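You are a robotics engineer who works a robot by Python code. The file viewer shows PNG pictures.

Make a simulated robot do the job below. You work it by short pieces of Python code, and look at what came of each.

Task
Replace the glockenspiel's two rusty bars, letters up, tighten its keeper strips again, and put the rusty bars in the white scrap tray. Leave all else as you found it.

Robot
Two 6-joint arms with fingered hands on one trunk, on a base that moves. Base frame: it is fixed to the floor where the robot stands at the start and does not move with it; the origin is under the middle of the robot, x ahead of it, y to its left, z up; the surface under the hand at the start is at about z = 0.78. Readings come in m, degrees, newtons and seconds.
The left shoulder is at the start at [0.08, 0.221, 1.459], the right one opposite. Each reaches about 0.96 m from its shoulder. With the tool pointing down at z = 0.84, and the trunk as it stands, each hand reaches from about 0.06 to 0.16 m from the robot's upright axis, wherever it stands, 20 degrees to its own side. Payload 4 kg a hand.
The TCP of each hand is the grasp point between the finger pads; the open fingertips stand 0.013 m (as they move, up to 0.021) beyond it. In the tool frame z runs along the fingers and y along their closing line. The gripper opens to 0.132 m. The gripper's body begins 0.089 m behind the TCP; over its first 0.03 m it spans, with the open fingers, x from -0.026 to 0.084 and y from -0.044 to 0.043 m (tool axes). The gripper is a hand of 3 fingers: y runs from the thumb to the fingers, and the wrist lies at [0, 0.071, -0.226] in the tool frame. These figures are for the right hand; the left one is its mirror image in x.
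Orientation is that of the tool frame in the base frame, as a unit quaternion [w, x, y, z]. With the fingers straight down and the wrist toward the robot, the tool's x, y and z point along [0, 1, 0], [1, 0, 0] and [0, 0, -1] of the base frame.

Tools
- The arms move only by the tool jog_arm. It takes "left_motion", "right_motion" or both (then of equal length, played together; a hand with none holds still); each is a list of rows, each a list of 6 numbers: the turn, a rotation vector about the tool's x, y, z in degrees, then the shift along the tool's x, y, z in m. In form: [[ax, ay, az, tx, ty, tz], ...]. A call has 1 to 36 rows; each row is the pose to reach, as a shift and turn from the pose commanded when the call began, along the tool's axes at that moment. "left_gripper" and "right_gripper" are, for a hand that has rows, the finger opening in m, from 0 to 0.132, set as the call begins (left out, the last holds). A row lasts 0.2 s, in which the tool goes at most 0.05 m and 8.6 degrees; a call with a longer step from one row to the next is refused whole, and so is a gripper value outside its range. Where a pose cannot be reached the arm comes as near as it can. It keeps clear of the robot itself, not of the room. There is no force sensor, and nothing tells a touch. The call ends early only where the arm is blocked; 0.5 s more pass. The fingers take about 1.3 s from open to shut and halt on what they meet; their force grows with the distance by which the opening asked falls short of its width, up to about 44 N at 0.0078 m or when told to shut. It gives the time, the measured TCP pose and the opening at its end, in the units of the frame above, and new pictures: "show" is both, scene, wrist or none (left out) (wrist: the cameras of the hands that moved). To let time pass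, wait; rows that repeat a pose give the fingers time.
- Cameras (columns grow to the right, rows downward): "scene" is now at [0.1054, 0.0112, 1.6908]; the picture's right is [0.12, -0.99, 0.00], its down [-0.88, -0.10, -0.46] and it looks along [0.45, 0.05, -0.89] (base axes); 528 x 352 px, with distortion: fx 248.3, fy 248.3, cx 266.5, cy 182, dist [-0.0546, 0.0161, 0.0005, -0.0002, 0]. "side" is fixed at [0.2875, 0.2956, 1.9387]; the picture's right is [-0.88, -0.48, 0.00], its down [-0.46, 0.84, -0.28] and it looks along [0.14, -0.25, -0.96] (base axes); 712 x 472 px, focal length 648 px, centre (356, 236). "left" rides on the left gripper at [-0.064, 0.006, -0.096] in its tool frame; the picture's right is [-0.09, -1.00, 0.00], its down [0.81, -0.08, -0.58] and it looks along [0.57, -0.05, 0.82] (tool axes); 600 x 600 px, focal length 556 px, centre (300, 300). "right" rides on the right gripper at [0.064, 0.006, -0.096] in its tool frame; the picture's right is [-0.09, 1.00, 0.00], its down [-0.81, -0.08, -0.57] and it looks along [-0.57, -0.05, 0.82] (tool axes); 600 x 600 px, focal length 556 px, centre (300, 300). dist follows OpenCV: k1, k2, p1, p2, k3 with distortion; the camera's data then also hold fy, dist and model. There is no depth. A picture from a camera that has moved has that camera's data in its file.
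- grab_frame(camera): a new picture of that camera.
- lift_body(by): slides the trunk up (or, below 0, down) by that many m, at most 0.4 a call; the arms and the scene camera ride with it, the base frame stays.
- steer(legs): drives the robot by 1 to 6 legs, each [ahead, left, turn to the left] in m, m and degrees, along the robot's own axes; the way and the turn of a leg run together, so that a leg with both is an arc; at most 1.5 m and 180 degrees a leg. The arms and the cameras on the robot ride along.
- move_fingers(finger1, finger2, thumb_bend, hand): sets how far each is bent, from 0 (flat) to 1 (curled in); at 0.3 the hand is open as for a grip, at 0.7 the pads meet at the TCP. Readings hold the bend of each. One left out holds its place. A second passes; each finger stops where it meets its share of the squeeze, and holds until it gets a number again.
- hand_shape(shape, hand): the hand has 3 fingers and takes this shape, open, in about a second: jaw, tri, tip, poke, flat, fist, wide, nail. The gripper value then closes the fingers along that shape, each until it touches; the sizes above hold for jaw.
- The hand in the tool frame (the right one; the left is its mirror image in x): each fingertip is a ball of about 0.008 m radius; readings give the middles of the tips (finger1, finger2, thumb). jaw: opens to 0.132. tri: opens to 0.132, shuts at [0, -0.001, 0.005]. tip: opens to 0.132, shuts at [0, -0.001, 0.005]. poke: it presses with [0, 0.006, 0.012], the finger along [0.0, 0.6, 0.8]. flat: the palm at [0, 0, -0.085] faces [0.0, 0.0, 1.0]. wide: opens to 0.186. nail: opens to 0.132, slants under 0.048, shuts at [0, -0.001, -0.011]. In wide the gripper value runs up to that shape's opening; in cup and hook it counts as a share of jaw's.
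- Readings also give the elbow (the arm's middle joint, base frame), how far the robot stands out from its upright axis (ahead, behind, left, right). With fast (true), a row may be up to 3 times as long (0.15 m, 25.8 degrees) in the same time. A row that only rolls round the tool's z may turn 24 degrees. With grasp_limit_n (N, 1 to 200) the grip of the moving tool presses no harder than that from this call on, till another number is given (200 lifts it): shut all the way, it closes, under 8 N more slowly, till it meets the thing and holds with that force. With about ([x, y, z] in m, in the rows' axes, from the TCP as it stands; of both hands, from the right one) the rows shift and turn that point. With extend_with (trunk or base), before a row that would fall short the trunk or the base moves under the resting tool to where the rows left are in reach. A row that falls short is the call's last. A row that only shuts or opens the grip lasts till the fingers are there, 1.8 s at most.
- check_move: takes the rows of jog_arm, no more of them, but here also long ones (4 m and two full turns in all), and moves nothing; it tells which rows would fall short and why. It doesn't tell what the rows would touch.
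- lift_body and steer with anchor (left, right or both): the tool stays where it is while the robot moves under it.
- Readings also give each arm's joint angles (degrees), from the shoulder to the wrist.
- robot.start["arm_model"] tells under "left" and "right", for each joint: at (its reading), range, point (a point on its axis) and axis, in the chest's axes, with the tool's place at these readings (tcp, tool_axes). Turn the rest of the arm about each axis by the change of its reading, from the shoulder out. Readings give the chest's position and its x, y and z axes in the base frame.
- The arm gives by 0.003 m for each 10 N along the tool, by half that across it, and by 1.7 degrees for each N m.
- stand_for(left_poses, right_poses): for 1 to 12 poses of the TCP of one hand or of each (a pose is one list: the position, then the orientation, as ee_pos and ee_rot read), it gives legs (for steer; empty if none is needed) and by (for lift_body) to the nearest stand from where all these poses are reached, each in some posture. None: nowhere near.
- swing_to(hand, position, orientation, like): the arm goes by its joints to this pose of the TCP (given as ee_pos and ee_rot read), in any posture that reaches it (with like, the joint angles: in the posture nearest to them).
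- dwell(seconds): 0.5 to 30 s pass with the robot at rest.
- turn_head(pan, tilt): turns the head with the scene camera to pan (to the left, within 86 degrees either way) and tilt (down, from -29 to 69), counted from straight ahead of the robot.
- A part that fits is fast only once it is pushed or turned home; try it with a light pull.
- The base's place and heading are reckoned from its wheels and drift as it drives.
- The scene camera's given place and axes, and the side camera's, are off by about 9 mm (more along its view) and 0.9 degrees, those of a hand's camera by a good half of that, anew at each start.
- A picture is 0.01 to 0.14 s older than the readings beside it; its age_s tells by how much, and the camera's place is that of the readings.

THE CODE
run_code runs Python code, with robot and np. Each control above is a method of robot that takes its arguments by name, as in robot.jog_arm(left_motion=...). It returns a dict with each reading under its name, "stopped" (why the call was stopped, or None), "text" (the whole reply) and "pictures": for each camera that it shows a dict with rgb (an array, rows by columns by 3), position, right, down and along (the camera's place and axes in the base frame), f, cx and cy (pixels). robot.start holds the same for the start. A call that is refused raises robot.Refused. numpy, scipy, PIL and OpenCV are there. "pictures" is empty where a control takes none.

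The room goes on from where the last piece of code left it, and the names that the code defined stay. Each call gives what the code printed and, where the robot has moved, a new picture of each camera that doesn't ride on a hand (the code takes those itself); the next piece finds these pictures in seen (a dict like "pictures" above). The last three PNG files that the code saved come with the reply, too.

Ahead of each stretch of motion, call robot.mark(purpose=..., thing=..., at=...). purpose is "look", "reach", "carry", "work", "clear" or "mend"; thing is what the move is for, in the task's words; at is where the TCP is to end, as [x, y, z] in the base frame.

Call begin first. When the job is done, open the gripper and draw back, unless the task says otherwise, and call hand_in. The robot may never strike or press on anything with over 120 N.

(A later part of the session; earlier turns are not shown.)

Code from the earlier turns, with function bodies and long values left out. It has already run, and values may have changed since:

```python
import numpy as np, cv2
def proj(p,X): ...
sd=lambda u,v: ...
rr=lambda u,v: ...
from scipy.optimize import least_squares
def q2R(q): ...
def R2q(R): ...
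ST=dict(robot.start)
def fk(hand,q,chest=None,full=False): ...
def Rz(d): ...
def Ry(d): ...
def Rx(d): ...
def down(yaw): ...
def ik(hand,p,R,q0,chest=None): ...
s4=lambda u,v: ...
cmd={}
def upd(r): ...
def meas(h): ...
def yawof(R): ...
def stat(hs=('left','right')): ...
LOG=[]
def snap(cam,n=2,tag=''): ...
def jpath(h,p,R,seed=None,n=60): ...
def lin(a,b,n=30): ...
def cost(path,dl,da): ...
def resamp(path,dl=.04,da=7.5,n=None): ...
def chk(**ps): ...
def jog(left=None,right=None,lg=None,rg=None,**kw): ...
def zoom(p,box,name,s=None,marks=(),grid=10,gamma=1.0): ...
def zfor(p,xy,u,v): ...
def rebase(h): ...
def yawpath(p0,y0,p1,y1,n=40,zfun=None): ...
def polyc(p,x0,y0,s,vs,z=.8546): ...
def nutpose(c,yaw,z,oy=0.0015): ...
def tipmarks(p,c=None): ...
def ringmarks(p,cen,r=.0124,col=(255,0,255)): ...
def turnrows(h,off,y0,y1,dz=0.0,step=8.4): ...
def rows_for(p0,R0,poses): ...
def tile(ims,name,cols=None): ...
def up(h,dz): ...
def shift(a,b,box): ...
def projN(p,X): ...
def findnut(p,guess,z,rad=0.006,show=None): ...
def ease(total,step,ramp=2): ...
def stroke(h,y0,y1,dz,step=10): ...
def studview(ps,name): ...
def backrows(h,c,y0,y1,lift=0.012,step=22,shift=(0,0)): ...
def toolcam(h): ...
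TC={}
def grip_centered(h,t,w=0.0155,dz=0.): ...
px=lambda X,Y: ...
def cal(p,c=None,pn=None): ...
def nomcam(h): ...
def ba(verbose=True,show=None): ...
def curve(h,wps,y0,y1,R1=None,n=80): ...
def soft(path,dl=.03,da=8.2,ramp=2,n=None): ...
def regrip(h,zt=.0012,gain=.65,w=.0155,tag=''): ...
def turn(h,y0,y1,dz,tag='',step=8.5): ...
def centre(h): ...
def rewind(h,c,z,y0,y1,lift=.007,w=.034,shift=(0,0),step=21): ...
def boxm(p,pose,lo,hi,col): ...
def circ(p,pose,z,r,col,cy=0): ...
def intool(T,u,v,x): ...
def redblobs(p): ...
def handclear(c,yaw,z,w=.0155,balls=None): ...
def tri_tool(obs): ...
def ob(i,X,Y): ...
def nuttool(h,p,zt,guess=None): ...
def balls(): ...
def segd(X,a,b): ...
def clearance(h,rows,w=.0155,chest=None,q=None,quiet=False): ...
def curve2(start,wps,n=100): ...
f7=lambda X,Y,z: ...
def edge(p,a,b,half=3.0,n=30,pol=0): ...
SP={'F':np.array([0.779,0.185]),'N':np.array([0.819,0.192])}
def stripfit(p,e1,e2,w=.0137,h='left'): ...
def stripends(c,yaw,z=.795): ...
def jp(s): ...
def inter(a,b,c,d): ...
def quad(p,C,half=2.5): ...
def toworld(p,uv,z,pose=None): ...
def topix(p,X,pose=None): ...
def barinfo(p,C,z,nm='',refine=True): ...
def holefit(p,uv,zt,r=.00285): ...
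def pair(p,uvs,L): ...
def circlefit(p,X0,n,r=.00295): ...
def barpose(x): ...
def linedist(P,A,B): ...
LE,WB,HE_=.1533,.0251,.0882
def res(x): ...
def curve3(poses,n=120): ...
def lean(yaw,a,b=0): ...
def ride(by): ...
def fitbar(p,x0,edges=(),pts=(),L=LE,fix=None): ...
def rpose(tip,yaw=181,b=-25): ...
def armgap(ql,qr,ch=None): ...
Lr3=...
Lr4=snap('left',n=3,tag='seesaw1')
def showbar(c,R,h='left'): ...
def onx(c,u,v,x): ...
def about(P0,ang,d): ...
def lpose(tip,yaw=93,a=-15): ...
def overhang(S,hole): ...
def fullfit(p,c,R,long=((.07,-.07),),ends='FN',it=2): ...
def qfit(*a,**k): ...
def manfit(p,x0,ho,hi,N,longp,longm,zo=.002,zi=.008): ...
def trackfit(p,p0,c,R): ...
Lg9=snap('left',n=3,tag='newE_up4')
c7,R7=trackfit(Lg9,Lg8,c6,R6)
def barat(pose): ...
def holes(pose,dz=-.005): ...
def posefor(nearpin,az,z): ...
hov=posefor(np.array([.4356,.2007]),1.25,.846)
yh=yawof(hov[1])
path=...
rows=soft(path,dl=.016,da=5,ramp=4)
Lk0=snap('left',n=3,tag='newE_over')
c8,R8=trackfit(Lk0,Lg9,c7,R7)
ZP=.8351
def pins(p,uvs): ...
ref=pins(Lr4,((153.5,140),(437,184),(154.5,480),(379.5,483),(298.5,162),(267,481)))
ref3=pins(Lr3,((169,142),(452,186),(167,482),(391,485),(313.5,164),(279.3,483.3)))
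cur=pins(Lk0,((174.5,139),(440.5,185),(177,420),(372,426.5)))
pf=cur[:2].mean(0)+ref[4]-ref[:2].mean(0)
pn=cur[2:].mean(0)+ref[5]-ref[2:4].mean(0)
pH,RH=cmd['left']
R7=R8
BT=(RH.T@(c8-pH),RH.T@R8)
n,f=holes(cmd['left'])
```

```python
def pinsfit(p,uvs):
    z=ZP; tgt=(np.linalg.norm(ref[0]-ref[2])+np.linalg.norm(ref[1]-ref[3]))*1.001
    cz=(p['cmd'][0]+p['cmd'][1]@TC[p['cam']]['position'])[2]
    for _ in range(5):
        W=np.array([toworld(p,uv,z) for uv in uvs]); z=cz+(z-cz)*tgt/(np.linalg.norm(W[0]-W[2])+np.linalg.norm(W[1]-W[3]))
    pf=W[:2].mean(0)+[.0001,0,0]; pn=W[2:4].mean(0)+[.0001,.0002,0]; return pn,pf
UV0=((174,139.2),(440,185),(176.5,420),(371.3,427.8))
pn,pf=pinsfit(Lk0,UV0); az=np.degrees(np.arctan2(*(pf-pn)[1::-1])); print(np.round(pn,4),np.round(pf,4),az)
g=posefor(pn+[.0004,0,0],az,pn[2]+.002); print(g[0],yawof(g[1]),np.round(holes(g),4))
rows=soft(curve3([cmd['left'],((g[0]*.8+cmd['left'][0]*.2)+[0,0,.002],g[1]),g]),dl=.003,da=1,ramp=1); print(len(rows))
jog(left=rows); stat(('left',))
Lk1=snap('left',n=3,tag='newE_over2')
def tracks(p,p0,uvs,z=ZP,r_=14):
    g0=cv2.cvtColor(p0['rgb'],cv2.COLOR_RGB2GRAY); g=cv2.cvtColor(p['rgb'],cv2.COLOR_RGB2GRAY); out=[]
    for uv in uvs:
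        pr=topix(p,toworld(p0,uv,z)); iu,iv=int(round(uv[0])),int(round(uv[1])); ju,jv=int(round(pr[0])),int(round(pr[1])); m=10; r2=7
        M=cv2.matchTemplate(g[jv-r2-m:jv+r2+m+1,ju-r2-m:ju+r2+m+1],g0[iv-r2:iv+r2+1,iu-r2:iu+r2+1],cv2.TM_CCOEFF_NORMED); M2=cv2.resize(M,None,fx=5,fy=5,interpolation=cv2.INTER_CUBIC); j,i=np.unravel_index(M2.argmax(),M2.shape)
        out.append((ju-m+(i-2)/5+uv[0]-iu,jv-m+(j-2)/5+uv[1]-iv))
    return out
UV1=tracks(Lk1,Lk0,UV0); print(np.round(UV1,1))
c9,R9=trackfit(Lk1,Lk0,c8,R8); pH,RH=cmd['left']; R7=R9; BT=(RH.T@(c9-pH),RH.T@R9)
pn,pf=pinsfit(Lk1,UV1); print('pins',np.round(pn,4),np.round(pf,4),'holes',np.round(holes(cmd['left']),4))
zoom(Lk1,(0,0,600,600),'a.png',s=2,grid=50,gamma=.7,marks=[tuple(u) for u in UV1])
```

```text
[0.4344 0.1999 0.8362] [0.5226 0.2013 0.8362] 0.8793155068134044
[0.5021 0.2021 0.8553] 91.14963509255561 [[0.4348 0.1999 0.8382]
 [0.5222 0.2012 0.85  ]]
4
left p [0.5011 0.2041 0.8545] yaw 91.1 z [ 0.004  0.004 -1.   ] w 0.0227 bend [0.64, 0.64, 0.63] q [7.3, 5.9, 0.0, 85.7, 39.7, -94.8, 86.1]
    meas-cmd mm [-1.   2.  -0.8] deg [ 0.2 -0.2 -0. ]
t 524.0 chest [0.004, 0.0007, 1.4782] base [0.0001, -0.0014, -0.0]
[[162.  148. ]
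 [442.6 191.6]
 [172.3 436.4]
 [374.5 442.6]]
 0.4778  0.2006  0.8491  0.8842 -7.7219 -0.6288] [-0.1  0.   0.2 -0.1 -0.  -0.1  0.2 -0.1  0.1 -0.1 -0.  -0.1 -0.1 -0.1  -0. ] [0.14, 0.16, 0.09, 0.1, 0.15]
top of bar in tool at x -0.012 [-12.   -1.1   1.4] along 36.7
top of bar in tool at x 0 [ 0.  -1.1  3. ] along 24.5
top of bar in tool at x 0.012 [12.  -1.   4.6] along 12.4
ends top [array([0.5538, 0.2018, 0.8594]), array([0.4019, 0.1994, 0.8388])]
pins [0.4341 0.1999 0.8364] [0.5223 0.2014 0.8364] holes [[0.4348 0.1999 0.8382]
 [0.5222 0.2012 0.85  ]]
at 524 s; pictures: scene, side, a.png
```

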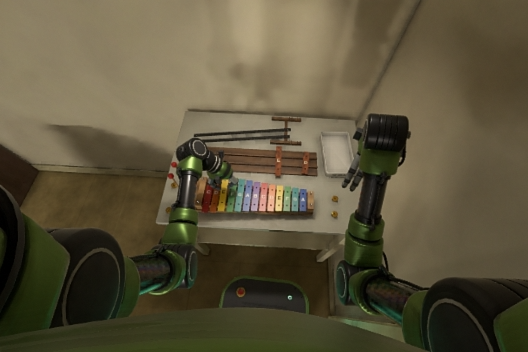

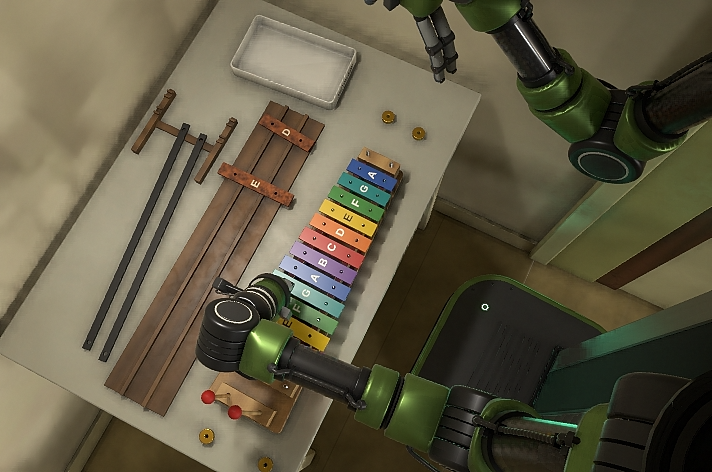

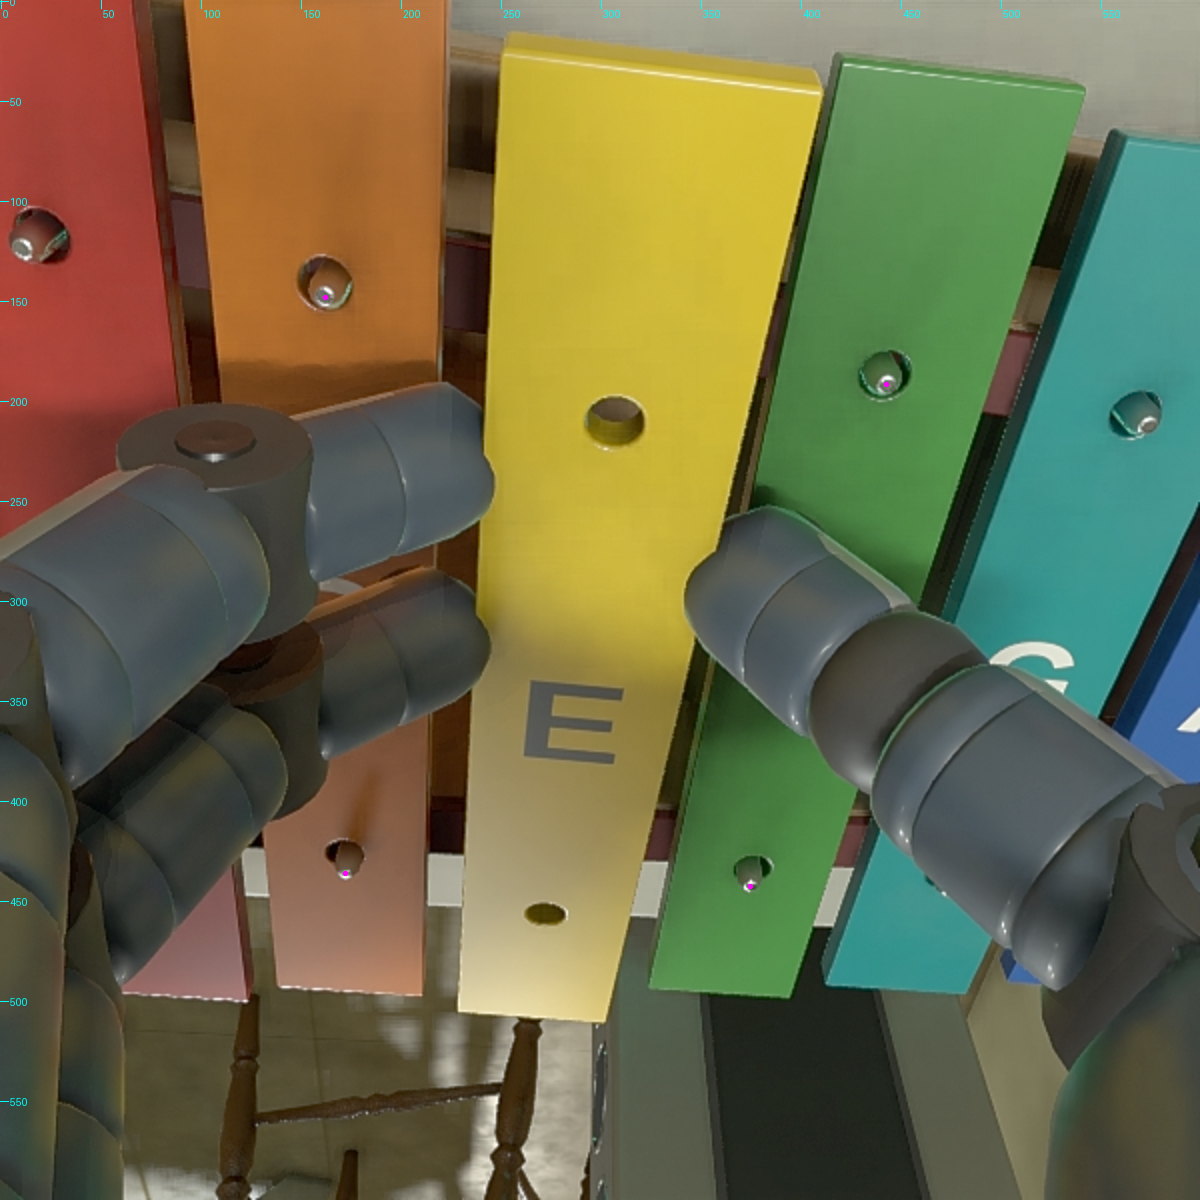

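```python
p0,Rk=cmd['left']
jog(left=[(p0+[-.0004,0,-d],Rk) for d in(.002,.0045,.007,.0087,.0095)]); stat(('left',)); print(ST['left_fingertips'])
Lk2=snap('left',n=3,tag='newE_low')
UV2=tracks(Lk2,Lk1,UV1); pn,pf=pinsfit(Lk2,UV2)
zoom(Lk2,(0,0,600,600),'a.png',s=2,grid=50,gamma=.7,marks=[tuple(u) for u in UV2])
c10,R10=trackfit(Lk2,Lk1,c9,R9); pH,RH=cmd['left']; R7=R10; BT=(RH.T@(c10-pH),RH.T@R10)
print('pins',np.round(pn,4),np.round(pf,4),'holes',np.round(holes(cmd['left']),4))
```

```text
left p [0.4999 0.2042 0.8461] yaw 91.1 z [ 0.004  0.004 -1.   ] w 0.0227 bend [0.64, 0.64, 0.63] q [7.3, 6.1, 0.0, 84.1, 39.7, -93.8, 85.2]
    meas-cmd mm [-1.8  2.1  0.3] deg [ 0.2 -0.2 -0. ]
t 525.4 chest [0.0034, 0.0005, 1.4782] base [0.0001, -0.0014, -0.0]
[[-0.0115, 0.0187, 0.0044], [0.0124, 0.018, 0.0049], [-0.0001, -0.0189, 0.0037]]
 0.4774  0.2006  0.8395  0.9319 -7.7404 -0.7172] [-0.2  0.   0.2 -0.2  0.  -0.1  0.1 -0.1  0.   0.1 -0.1 -0.  -0.1 -0.1   0. ] [0.1, 0.19, 0.08, 0.1, 0.14]
top of bar in tool at x -0.012 [-12.   -1.1   1.4] along 36.7
top of bar in tool at x 0 [ 0.  -1.1  3. ] along 24.6
top of bar in tool at x 0.012 [12.  -1.   4.6] along 12.4
ends top [array([0.5534, 0.2018, 0.8499]), array([0.4015, 0.1994, 0.8292])]
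pins [0.4343 0.2    0.8354] [0.5225 0.2016 0.8354] holes [[0.4344 0.1998 0.8286]
 [0.5218 0.2013 0.8405]]
at 525 s; pictures: scene, side, a.png
```

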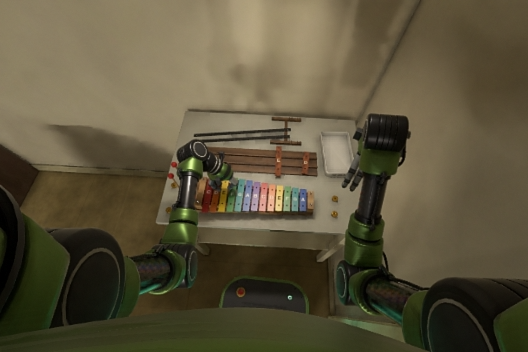

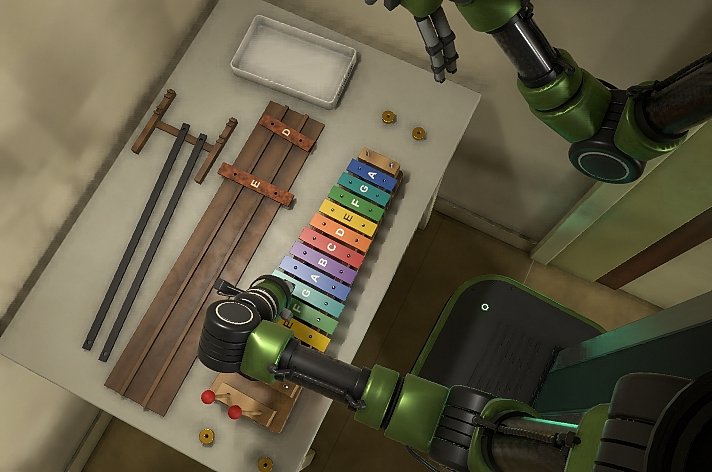

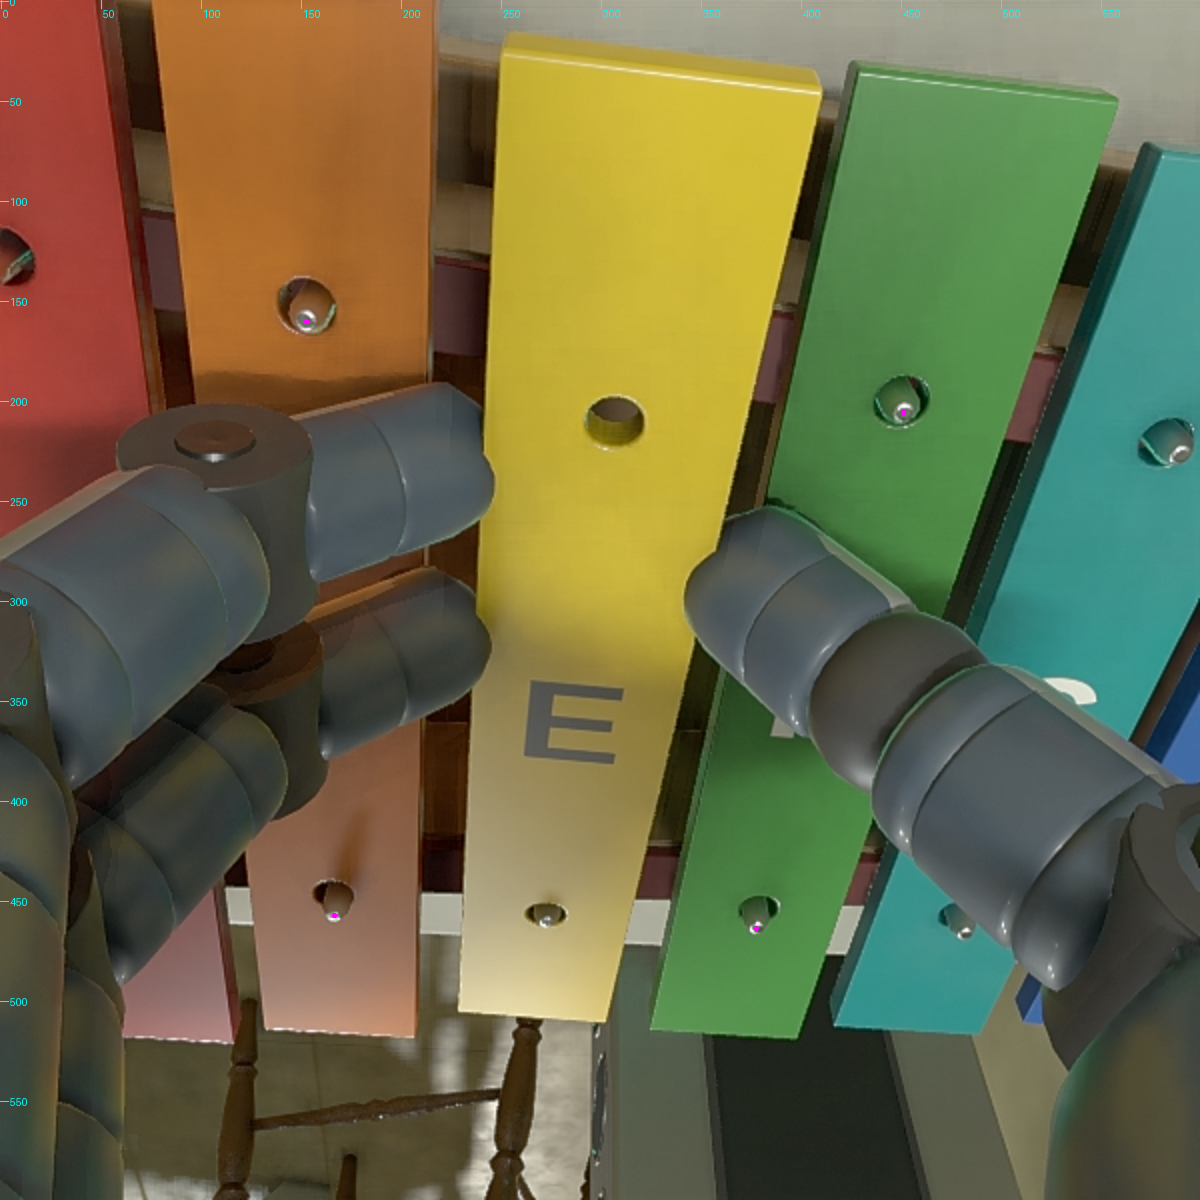

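```python
p0,Rk=cmd['left']; p1=p0+[.0002,.0002,-.0013]
jog(left=[(p1,Rk)])
robot.mark(purpose='clear',thing='new E bar',at=(p1+[0,0,.02]).tolist())
jog(left=[(p1,Rk)]*2,lg=.029); stat(('left',)); print(ST['left_fingertips'])
Lk3=snap('left',n=3,tag='newE_released'); zoom(Lk3,(0,0,600,600),'a.png',s=2,grid=50,gamma=.7)
```

```text
left p [0.5018 0.2039 0.8459] yaw 91.1 z [ 0.004  0.004 -1.   ] w 0.0289 bend [0.62, 0.62, 0.61] q [7.3, 6.2, 0.0, 83.9, 39.7, -93.7, 85.1]
    meas-cmd mm [-0.1  1.6  1.4] deg [ 0.2 -0.2 -0. ]
t 527.4 chest [0.0021, -0.0011, 1.4799] base [0.0001, -0.0014, -0.0]
[[-0.0122, 0.0222, 0.0046], [0.0123, 0.0212, 0.0047], [-0.0002, -0.022, 0.0037]]
at 527 s; pictures: scene, side, a.png
```

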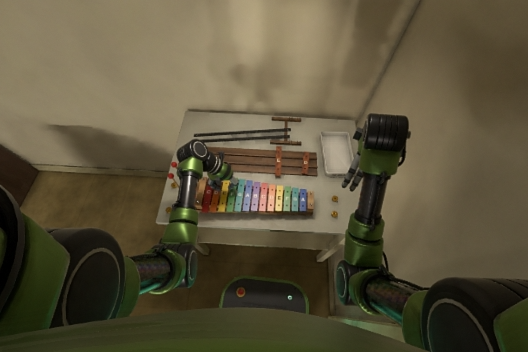

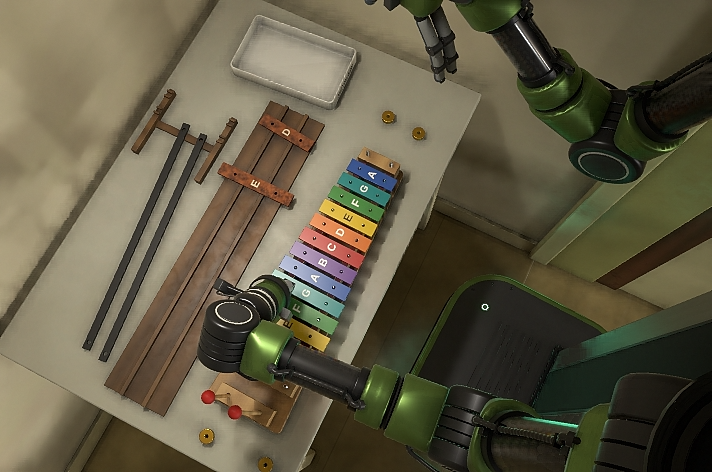

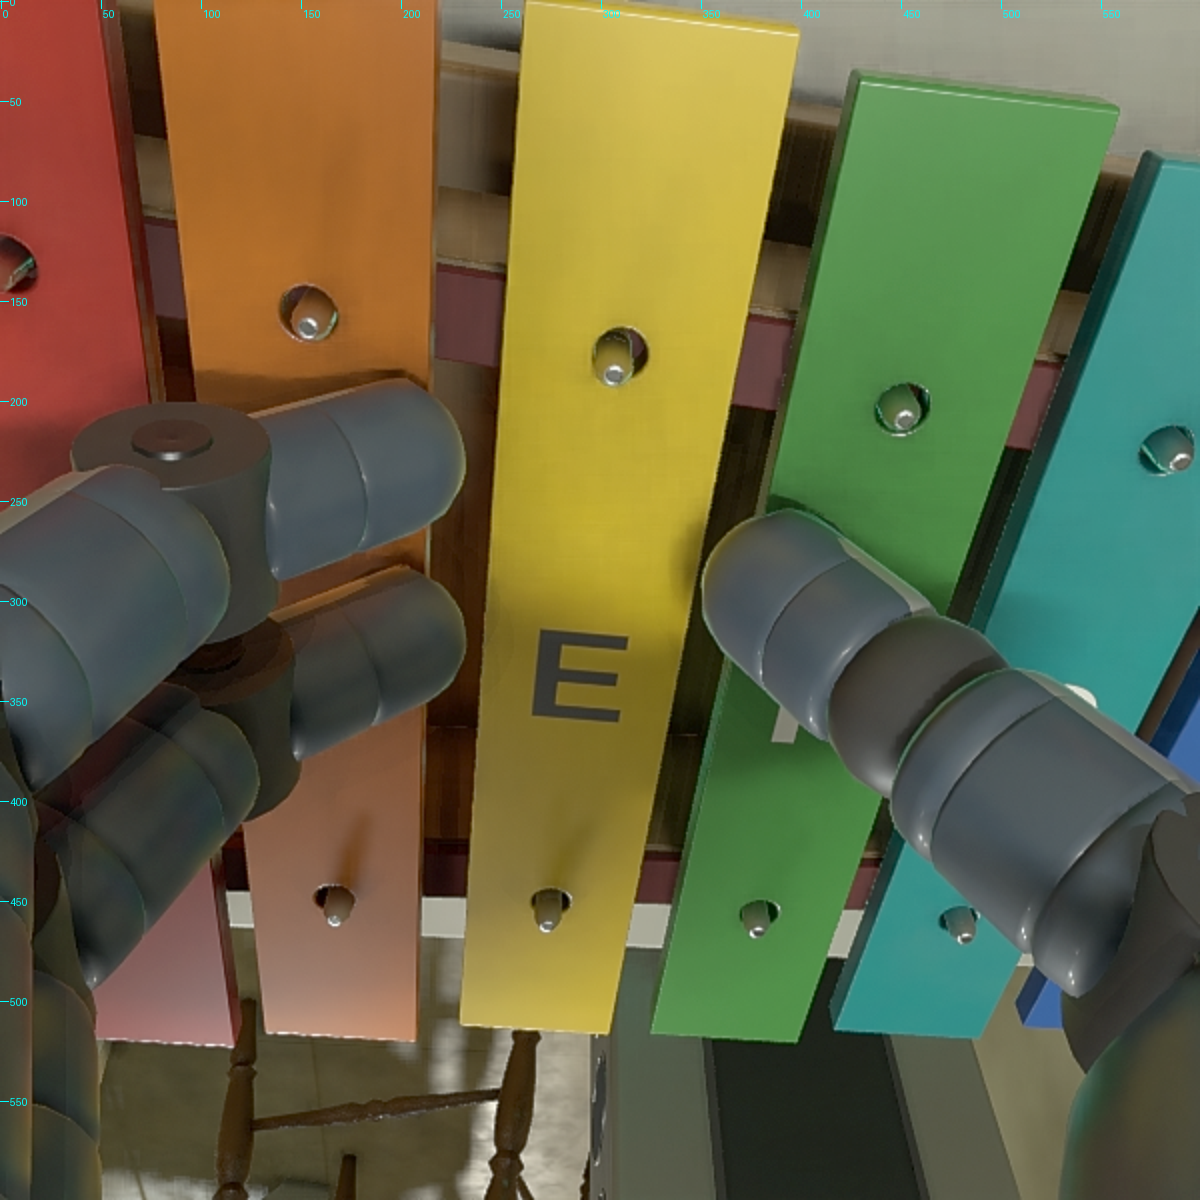

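```python
CH=1.48; DZ=-.223
hovF=(np.array([*SP['F'],.828]),down(-170)); gS=(hovF[0]-[0,0,DZ],hovF[1])
l0=cmd['left']; l1=(l0[0]+[.004,0,.028],l0[1])
qa,e=ik('left',*l1,np.array(ST['left_joint angles'])); qb,e=ik('left',*gS,np.array([-4,44,0,53,-11,-58,-163.])); print(np.round(qa),np.round(qb),e)
def jp(s):
    f=np.full(7,s); f[5]=s**2.2; return qa+(qb-qa)*f
path=[fk('left',jp(s)) for s in np.linspace(0,1,150)]; path[0]=l1; path[-1]=gS
rowsL=soft(path,dl=.045,da=8.45,ramp=2); print(len(rowsL),min(p[2] for p,R in rowsL),min(-R[2,2] for p,R in rowsL))
rowsL=[(l0[0]+[0,0,.008],l0[1]),(l0[0]+[.001,0,.02],l0[1])]+rowsL; print(len(rowsL))
clearance('left',rowsL,w=.029,quiet=True)
for p,R in rowsL[::4]: print(np.round(p,3),np.round(R[:,2],2))
for i,p in enumerate(LOG):
    if 'strip' in p['tag'] or 'Str' in p['tag']: print(i,p['tag'],p['cam'],np.round(p['cmd'][0],4),round(yawof(p['cmd'][1]),2))
```

```text
[  7.   8.   0.  86.  40. -97.  88.] [  -4.   45.    0.   57.  -10.  -63. -165.] 4.786589870156334e-13
35 0.8731013096773754 0.5533833580938137
37
worst mm 49.1 ('wrist', 0) ik err 0.0
[0.502 0.202 0.853] [ 0.  0. -1.]
[0.547 0.209 0.878] [ 0.18  0.04 -0.98]
[0.623 0.203 0.904] [ 0.5  -0.01 -0.87]
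[0.681 0.177 0.939] [ 0.67 -0.2  -0.71]
[0.715 0.142 0.973] [ 0.67 -0.45 -0.58]
[0.726 0.112 0.997] [ 0.51 -0.65 -0.56]
[0.727 0.101 1.01 ] [ 0.27 -0.72 -0.64]
[0.731 0.114 1.016] [ 0.06 -0.59 -0.81]
[0.75  0.15  1.029] [-0.04 -0.29 -0.96]
[0.779 0.185 1.051] [-0.  0. -1.]
162 nstrip_open left [0.4463 0.0777 0.8455] -175.85
163 nstrip_shut left [0.4463 0.0777 0.8455] -175.85
165 nstrip_up left [0.4463 0.0777 0.8755] -175.85
168 nstrip_up right [ 0.525  -0.245   0.8645] 160.0
169 nstrip_up2 left [0.4466 0.0737 0.8855] -175.85
172 nstrip_down left [0.819  0.183  0.7945] -170.0
175 nstrip_released left [0.819  0.183  0.7945] -170.0
177 strips_parked left [0.819  0.183  0.8875] -170.0
at 527 s; pictures: none, as the robot has not moved
```

```python
rowsL=[(l0[0]+[0,0,.012],l0[1])]+rowsL[2:]
r=chk(left=rowsL)
if 'every row' in r['text']:
    robot.mark(purpose='reach',thing='far keeper strip',at=[.779,.185,.7945])
    jog(left=rowsL,lg=.026); S30=snap('side',n=3); C30=snap('scene')
    ride(DZ); stat()
    Ls0=snap('left',n=3,tag='fstrip_hover'); Ro1=snap('right',n=3,tag='observer_low'); S31=snap('side',n=3)
    zoom(Ls0,(0,0,600,600),'a.png',s=2,grid=50,gamma=.7); zoom(Ro1,(0,0,600,600),'b.png',s=2,grid=50,gamma=.7)
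for i,p in list(enumerate(LOG))[140:162]: print(i,p['tag'],p['cam'],np.round(p['cmd'][0],4) if 'cmd' in p else '',round(yawof(p['cmd'][1]),2) if 'cmd' in p else '')
```

```text
every row is in reach
left fingertips at the last pose, as now bent (base frame): [[0.753, 0.194, 1.047], [0.758, 0.17, 1.046], [0.799, 0.19, 1.049]]
left p [0.7782 0.1857 0.8287] yaw -169.9 z [ 0.0023  0.0059 -1.    ] w 0.0252 bend [0.62, 0.62, 0.63] q [-4.5, 43.5, 0.0, 60.5, -10.6, -65.0, -164.4]
    meas-cmd mm [-0.8  0.7  0.7] deg [ 0.3 -0.1  0.1]
right p [ 0.4957 -0.2235  0.886 ] yaw 160.0 z [-0.0049 -0.0034 -1.    ] w 0.1402 bend [0.24, 0.24, 0.26] q [-3.5, 7.5, 0.0, 129.5, -15.1, -99.1, -164.1]
    meas-cmd mm [0.7 1.5 1. ] deg [-0.2  0.3  0. ]
t 538.3 chest [0.004, 0.0001, 1.2556] base [0.0001, -0.0014, -0.0]
140 FL7d left [0.5282 0.2938 0.8654] 168.0
141  side  
142 parkFL2 left [0.512  0.427  0.8068] 165.0
143 S13 side  
144  side  
145 L3 left [0.495 0.09  0.885] 178.0
146  side  
147 L4 left [0.495 0.09  0.885] 178.0
148  side  
149 SFa left [0.5203 0.0776 0.8455] 178.28
150 SFb left [0.5203 0.0776 0.8455] 178.28
151 SFc left [0.5203 0.0776 0.8755] 178.28
152  side  
153  scene  
154 SFd left [0.779 0.185 0.812] -170.0
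155  side  
156 SFe left [0.779  0.185  0.8075] -170.0
157 SNa left [0.4467 0.0722 0.858 ] -175.85
158  side  
159  side  
160  scene  
161  left [0.4467 0.0722 0.858 ] -175.85
at 538 s; pictures: scene, side, a.png, b.png
```

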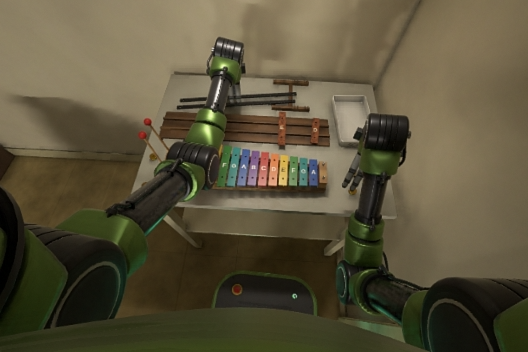

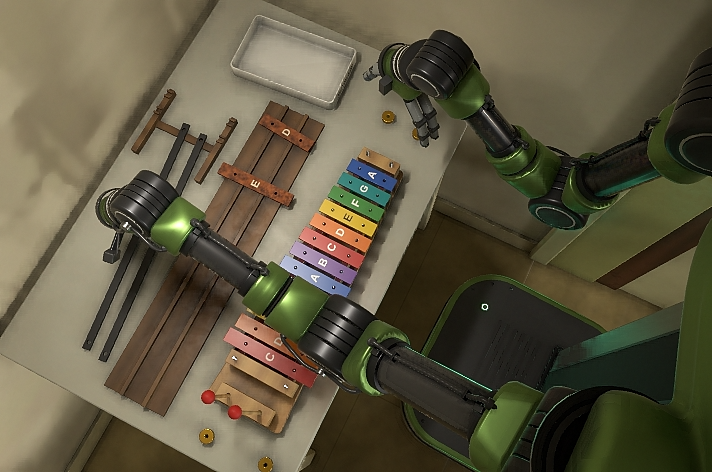

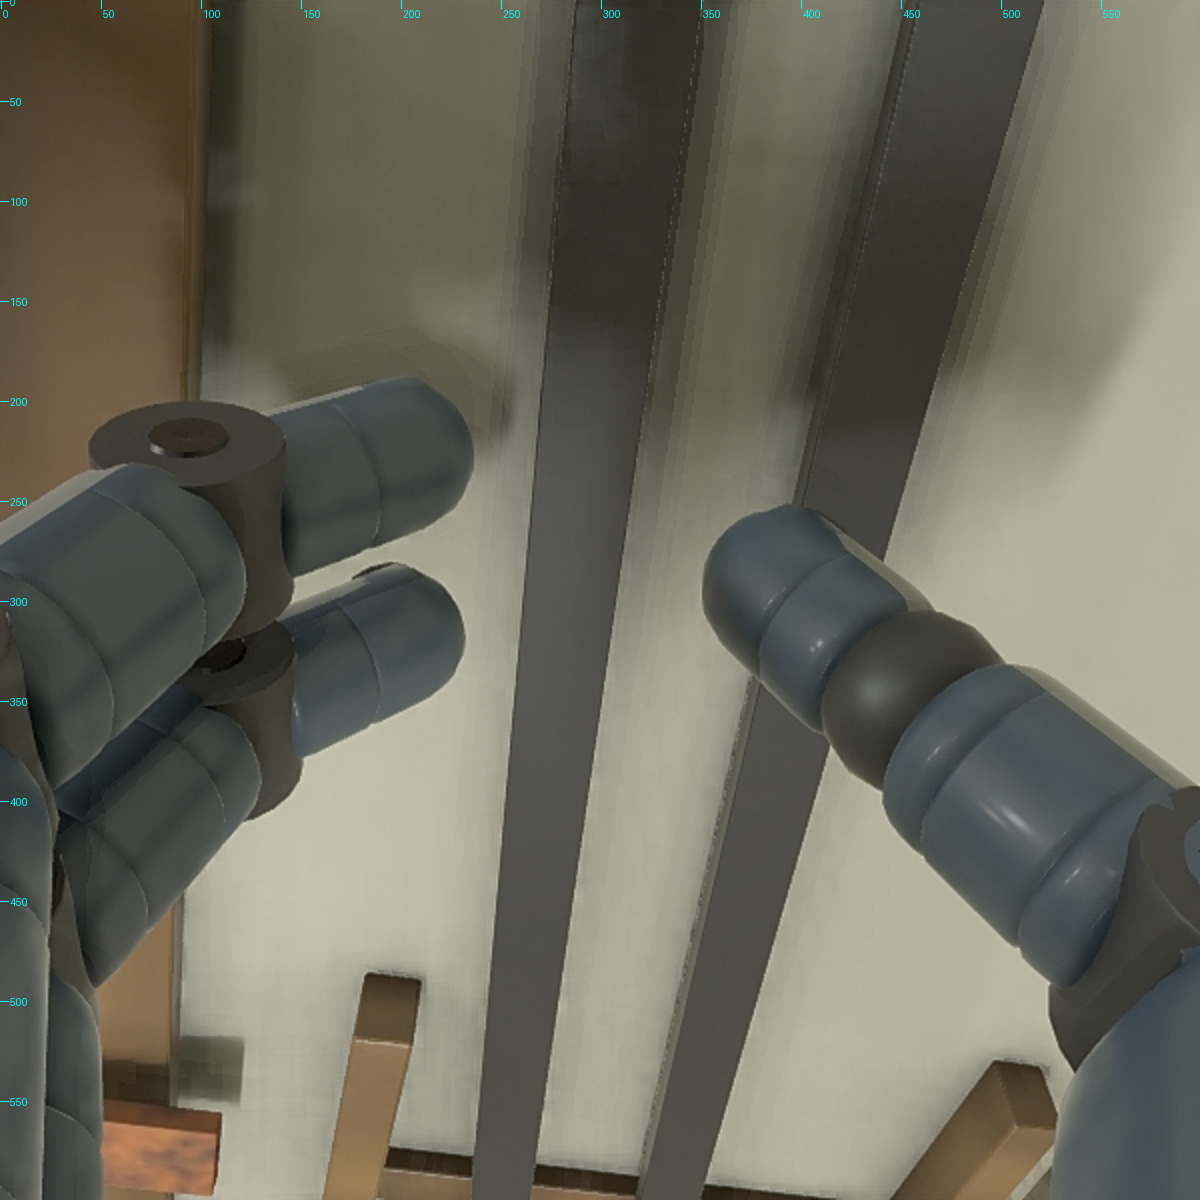

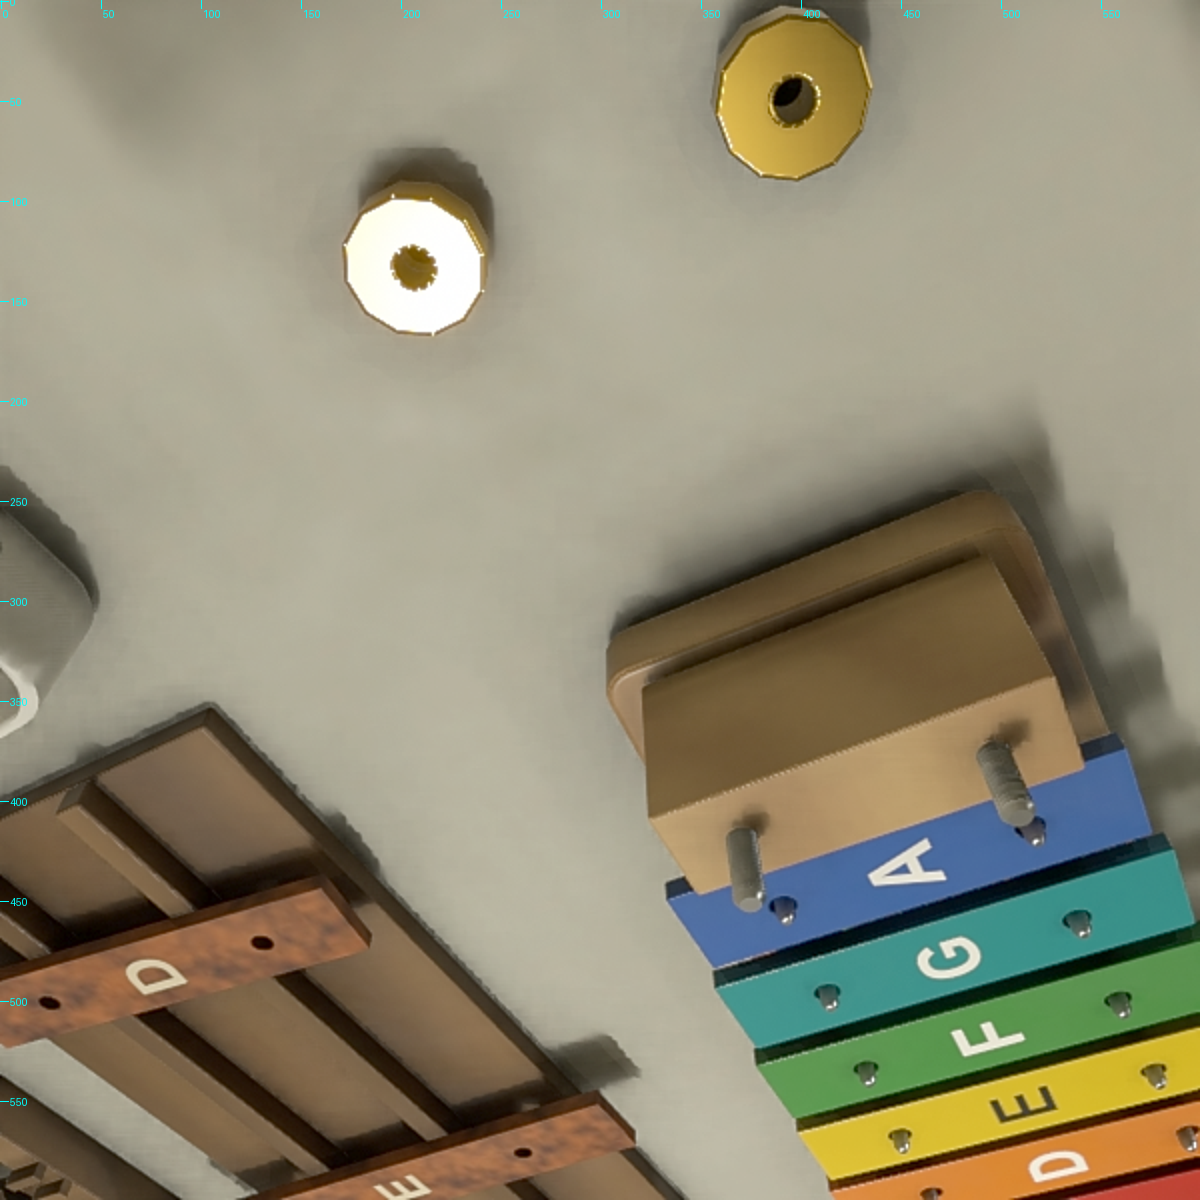

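```python
WS=.0137
def stripline(p,e1,e2,half=5,quiet=False):
    """top face of a strip in the tool frame: y and z at x=0, yaw and pitch slopes"""
    c=TC[p['cam']]; E=[edge(p,a,b,half=half,n=60) for a,b in(e1,e2)]; E=[edge(p,e[0],e[1],half=2,n=60) for e in E]
    def pts(x,s): return [proj(c,np.array([t,x[0]+x[2]*t+s*WS/2,x[1]+x[3]*t])) for t in(-.03,.05)]
    def res(x): return np.array([linedist(q,*pts(x,s)) for e,s in zip(E,(1,-1)) for q in e[:2]])
    s=least_squares(res,[0,.01,0,0],x_scale=[.001,.001,.01,.01])
    if not quiet: print('y %.2f z %.2f yaw %.2f pitch %.2f'%(s.x[0]*1e3,s.x[1]*1e3,np.degrees(s.x[2]),np.degrees(s.x[3])),[(np.round(e[0],1).tolist(),np.round(e[1],1).tolist(),round(e[2],2)) for e in E])
    return s.x
def stripauto(p,x,**k):
    c=TC[p['cam']]; ee=[]
    for s in(1,-1):
        A,B=[proj(c,np.array([t,x[0]+x[2]*t+s*WS/2,x[1]+x[3]*t])) for t in(-.03,.05)]; f=lambda v:A+(B-A)*(v-A[1])/(B[1]-A[1]); ee.append((f(10),f(590)))
    return stripline(p,*ee,**k)
x0=stripline(Ls0,((287,10),(236,590)),((349,10),(266,590)))
for i in(149,150,151,154,156,162,163,172,175):
    print(LOG[i]['tag'],end=' '); stripauto(LOG[i],[0,.003,0,0],half=9)
tile([zoom(LOG[i],(0,0,600,600),None,s=1,grid=50,gamma=.7) for i in(149,150,151)],'a.png')
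```

```text
y -0.40 z 37.60 yaw 0.39 pitch -1.58 [([286.3, 9.9], [235.4, 589.9], 0.19), ([349.2, 10.0], [266.0, 590.0], 0.15)]
SFa y 0.32 z 1.10 yaw 0.17 pitch -1.69 [([279.7, 9.9], [234.2, 589.8], 0.58), ([365.3, 9.9], [276.0, 590.0], 0.22)]
SFb y -0.15 z -1.72 yaw 0.25 pitch -0.88 [([282.9, 10.2], [235.1, 589.9], 0.64), ([371.5, 10.8], [277.4, 590.2], 0.19)]
SFc y -0.51 z -1.09 yaw -0.03 pitch -0.36 [([283.5, 10.2], [238.0, 590.1], 0.32), ([371.9, 10.9], [279.5, 590.5], 0.15)]
SFd y -0.69 z -1.25 yaw -0.06 pitch 0.24 [([284.4, 10.3], [238.7, 590.2], 0.21), ([373.5, 11.2], [279.8, 590.6], 0.12)]
SFe y -0.81 z 8.29 yaw -0.83 pitch 6.61 [([280.9, 10.0], [245.0, 590.7], 0.98), ([366.9, 10.1], [276.5, 590.1], 0.15)]
nstrip_open y -0.47 z 0.83 yaw -0.29 pitch -1.52 [([282.0, 10.1], [239.4, 590.2], 0.64), ([367.8, 10.3], [281.1, 590.8], 0.24)]
nstrip_shut y 0.21 z -1.17 yaw -0.52 pitch -0.39 [([275.9, 9.6], [238.9, 590.2], 0.49), ([364.5, 9.8], [280.4, 590.7], 0.22)]
nstrip_down y -0.52 z 0.29 yaw -0.51 pitch -1.91 [([281.0, 10.0], [240.9, 590.3], 0.38), ([366.9, 10.1], [283.1, 591.1], 0.17)]
nstrip_released y -0.36 z 2.65 yaw -0.07 pitch 0.66 [([282.5, 10.1], [238.0, 590.1], 0.24), ([368.6, 10.4], [277.1, 590.2], 0.96)]
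at 538 s; pictures: a.png
```

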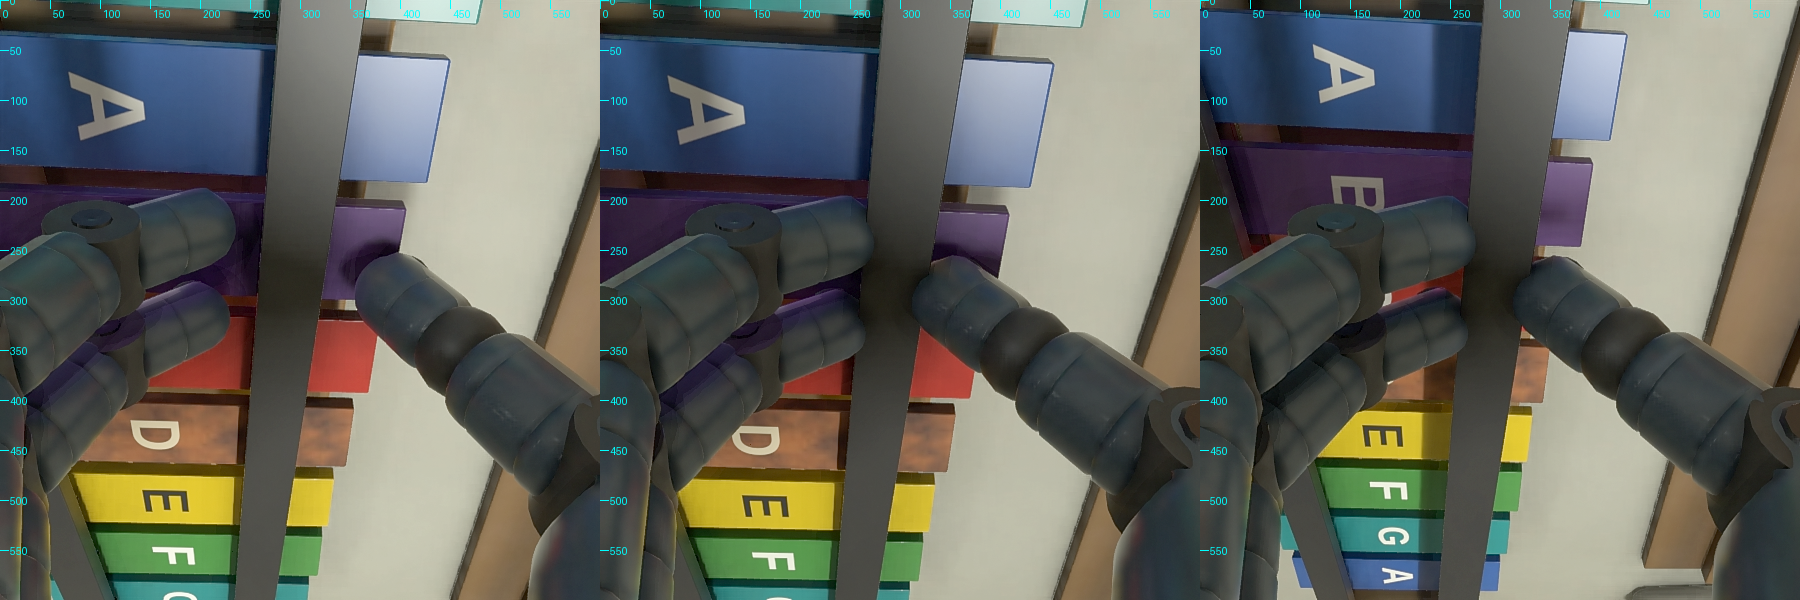

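```python
Rs=down(-169.7); uS=-Rs[:,0]
gF=np.r_[SP['F'],.7938]+uS*.0012+Rs[:,1]*(.0002)
robot.mark(purpose='reach',thing='far keeper strip',at=gF.tolist())
p0=cmd['left'][0]
jog(left=[(p0+(gF-p0)*np.array([a,a,b]),Rs) for a,b in((.5,.2),(.9,.5),(1,.78),(1,.94),(1,1))]); stat(('left',)); print(ST['left_fingertips'])
Ls1=snap('left',n=3,tag='fstrip_down'); x1=stripauto(Ls1,[0,.003,0,-.03],half=8)
assert abs(x1[0])<.002
jog(left=[(gF,Rs)]*2,lg=.008,grasp_limit_n=7); print(ST['time'],ST['left_fingertips'])
Ls2=snap('left',n=3,tag='fstrip_shut'); x2=stripauto(Ls2,x1,half=8)
tile([zoom(p,(150,150,450,450),None,s=2,grid=50,gamma=.6) for p in(Ls1,Ls2,LOG[151])],'a.png')
```

```text
left p [0.7772 0.1873 0.794 ] yaw -169.9 z [ 0.0023  0.0059 -1.    ] w 0.0252 bend [0.62, 0.62, 0.63] q [-4.3, 42.7, 0.0, 56.3, -11.0, -60.1, -163.5]
    meas-cmd mm [-1.4  1.2  0.2] deg [ 0.3 -0.1 -0.2]
t 539.7 chest [0.0036, 0.0001, 1.2557] base [0.0001, -0.0014, -0.0]
[[-0.0109, 0.0214, 0.0048], [0.0123, 0.0212, 0.0047], [0.0007, -0.0226, 0.0037]]
y -0.71 z -1.41 yaw -0.43 pitch 4.64 [([282.0, 10.1], [241.4, 590.4], 0.99), ([375.3, 11.6], [278.4, 590.2], 0.14)]
540.7 [[-0.0122, 0.0128, 0.0048], [0.0117, 0.0138, 0.0058], [0.0001, -0.0137, 0.0027]]
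y -0.33 z 3.45 yaw 0.71 pitch -1.56 [([286.9, 10.3], [232.8, 589.4], 0.19), ([370.9, 9.2], [273.7, 589.2], 0.18)]
at 541 s; pictures: scene, side, a.png
```

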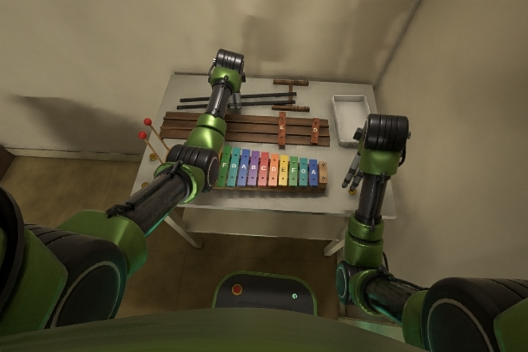

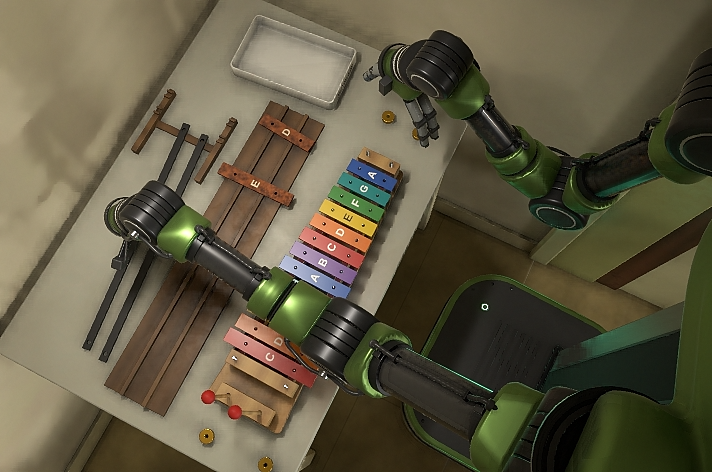

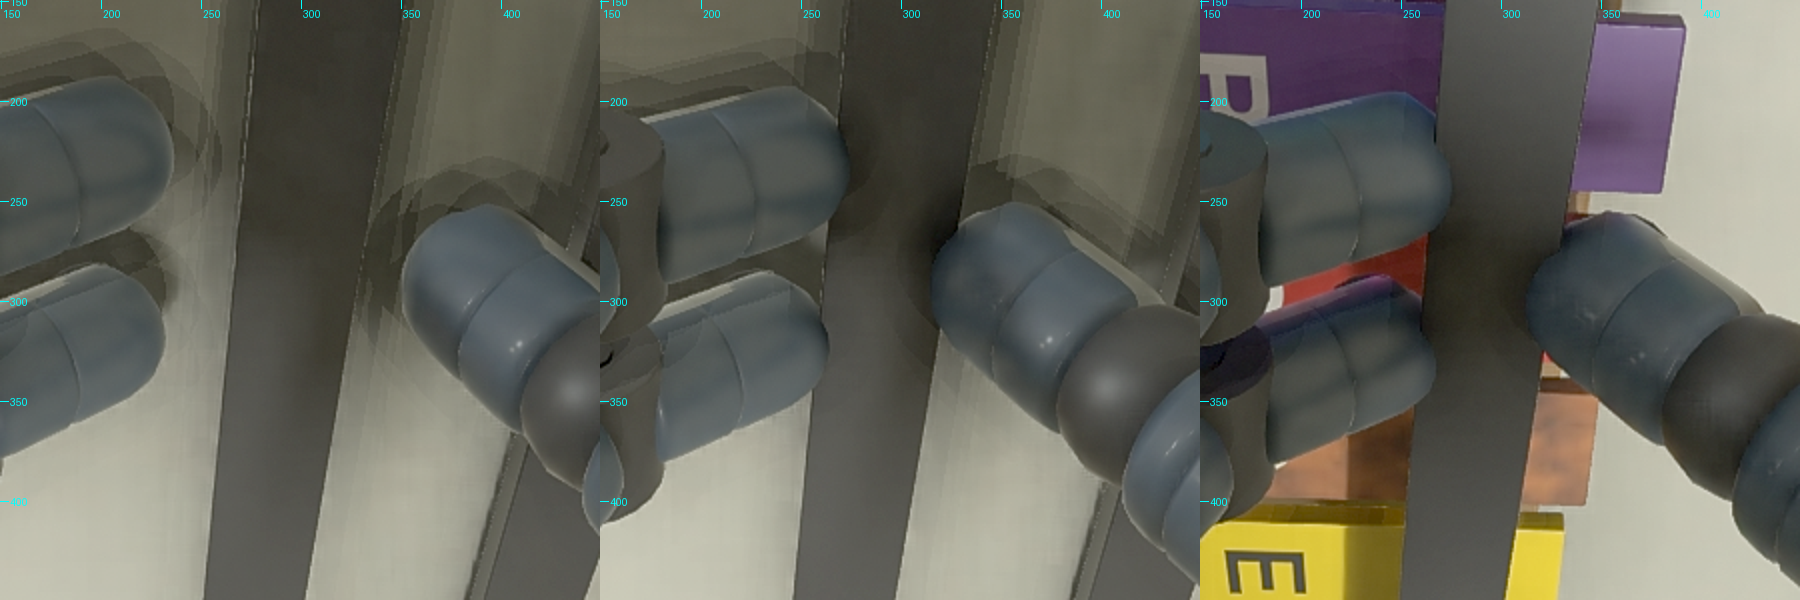

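```python
gF=gF+[0,0,-.002]
jog(left=[(gF+[0,0,.002],Rs),(gF,Rs)],lg=.019); stat(('left',)); print(ST['left_fingertips'])
jog(left=[(gF,Rs)]*2,lg=.008,grasp_limit_n=7); print(ST['time'],ST['left_fingertips'])
Ls2=snap('left',n=3,tag='fstrip_shut2'); x2=stripauto(Ls2,x2,half=6)
jog(left=[(gF,Rs)]*2,grasp_limit_n=18); print(ST['time'],ST['left_fingertips'])
Ls3=snap('left',n=3,tag='fstrip_shut3'); x3=stripauto(Ls3,x2,half=6); stat(('left',))
tile([zoom(p,(150,150,450,450),None,s=2,grid=50,gamma=.6) for p in(Ls2,Ls3,LOG[151])],'a.png')
```

```text
left p [0.777  0.1871 0.7934] yaw -169.9 z [ 0.0023  0.0059 -1.    ] w 0.019 bend [0.66, 0.65, 0.64] q [-4.3, 42.7, 0.0, 56.1, -11.0, -59.9, -163.5]
    meas-cmd mm [-1.6  1.   1.6] deg [ 0.3 -0.1 -0.2]
t 541.9 chest [0.0032, -0.0003, 1.2574] base [0.0001, -0.0014, -0.0]
[[-0.0129, 0.0153, 0.0048], [0.0127, 0.0166, 0.0045], [-0.0002, -0.0168, 0.003]]
542.9 [[-0.0127, 0.0124, 0.0052], [0.0124, 0.0139, 0.0044], [0.0005, -0.0145, 0.0025]]
y -0.29 z 3.45 yaw 0.67 pitch -1.58 [([286.5, 10.0], [232.9, 590.0], 0.23), ([370.2, 9.9], [273.7, 590.0], 0.15)]
543.5 [[-0.0127, 0.0124, 0.0052], [0.013, 0.013, 0.0041], [0.0, -0.0124, 0.0031]]
y 0.06 z 3.29 yaw 0.78 pitch -1.55 [([285.0, 9.9], [231.2, 589.8], 0.17), ([368.9, 9.8], [272.0, 589.7], 0.15)]
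left p [0.777  0.1866 0.7935] yaw -169.9 z [ 0.0039  0.0046 -1.    ] w 0.0124 bend [0.67, 0.67, 0.67] q [-4.4, 42.7, 0.0, 56.0, -11.0, -59.8, -163.4]
    meas-cmd mm [-1.6  0.5  1.7] deg [ 0.3 -0.2 -0.2]
t 543.5 chest [0.0035, -0.0003, 1.2573] base [0.0001, -0.0014, -0.0]
at 544 s; pictures: scene, side, a.png
```

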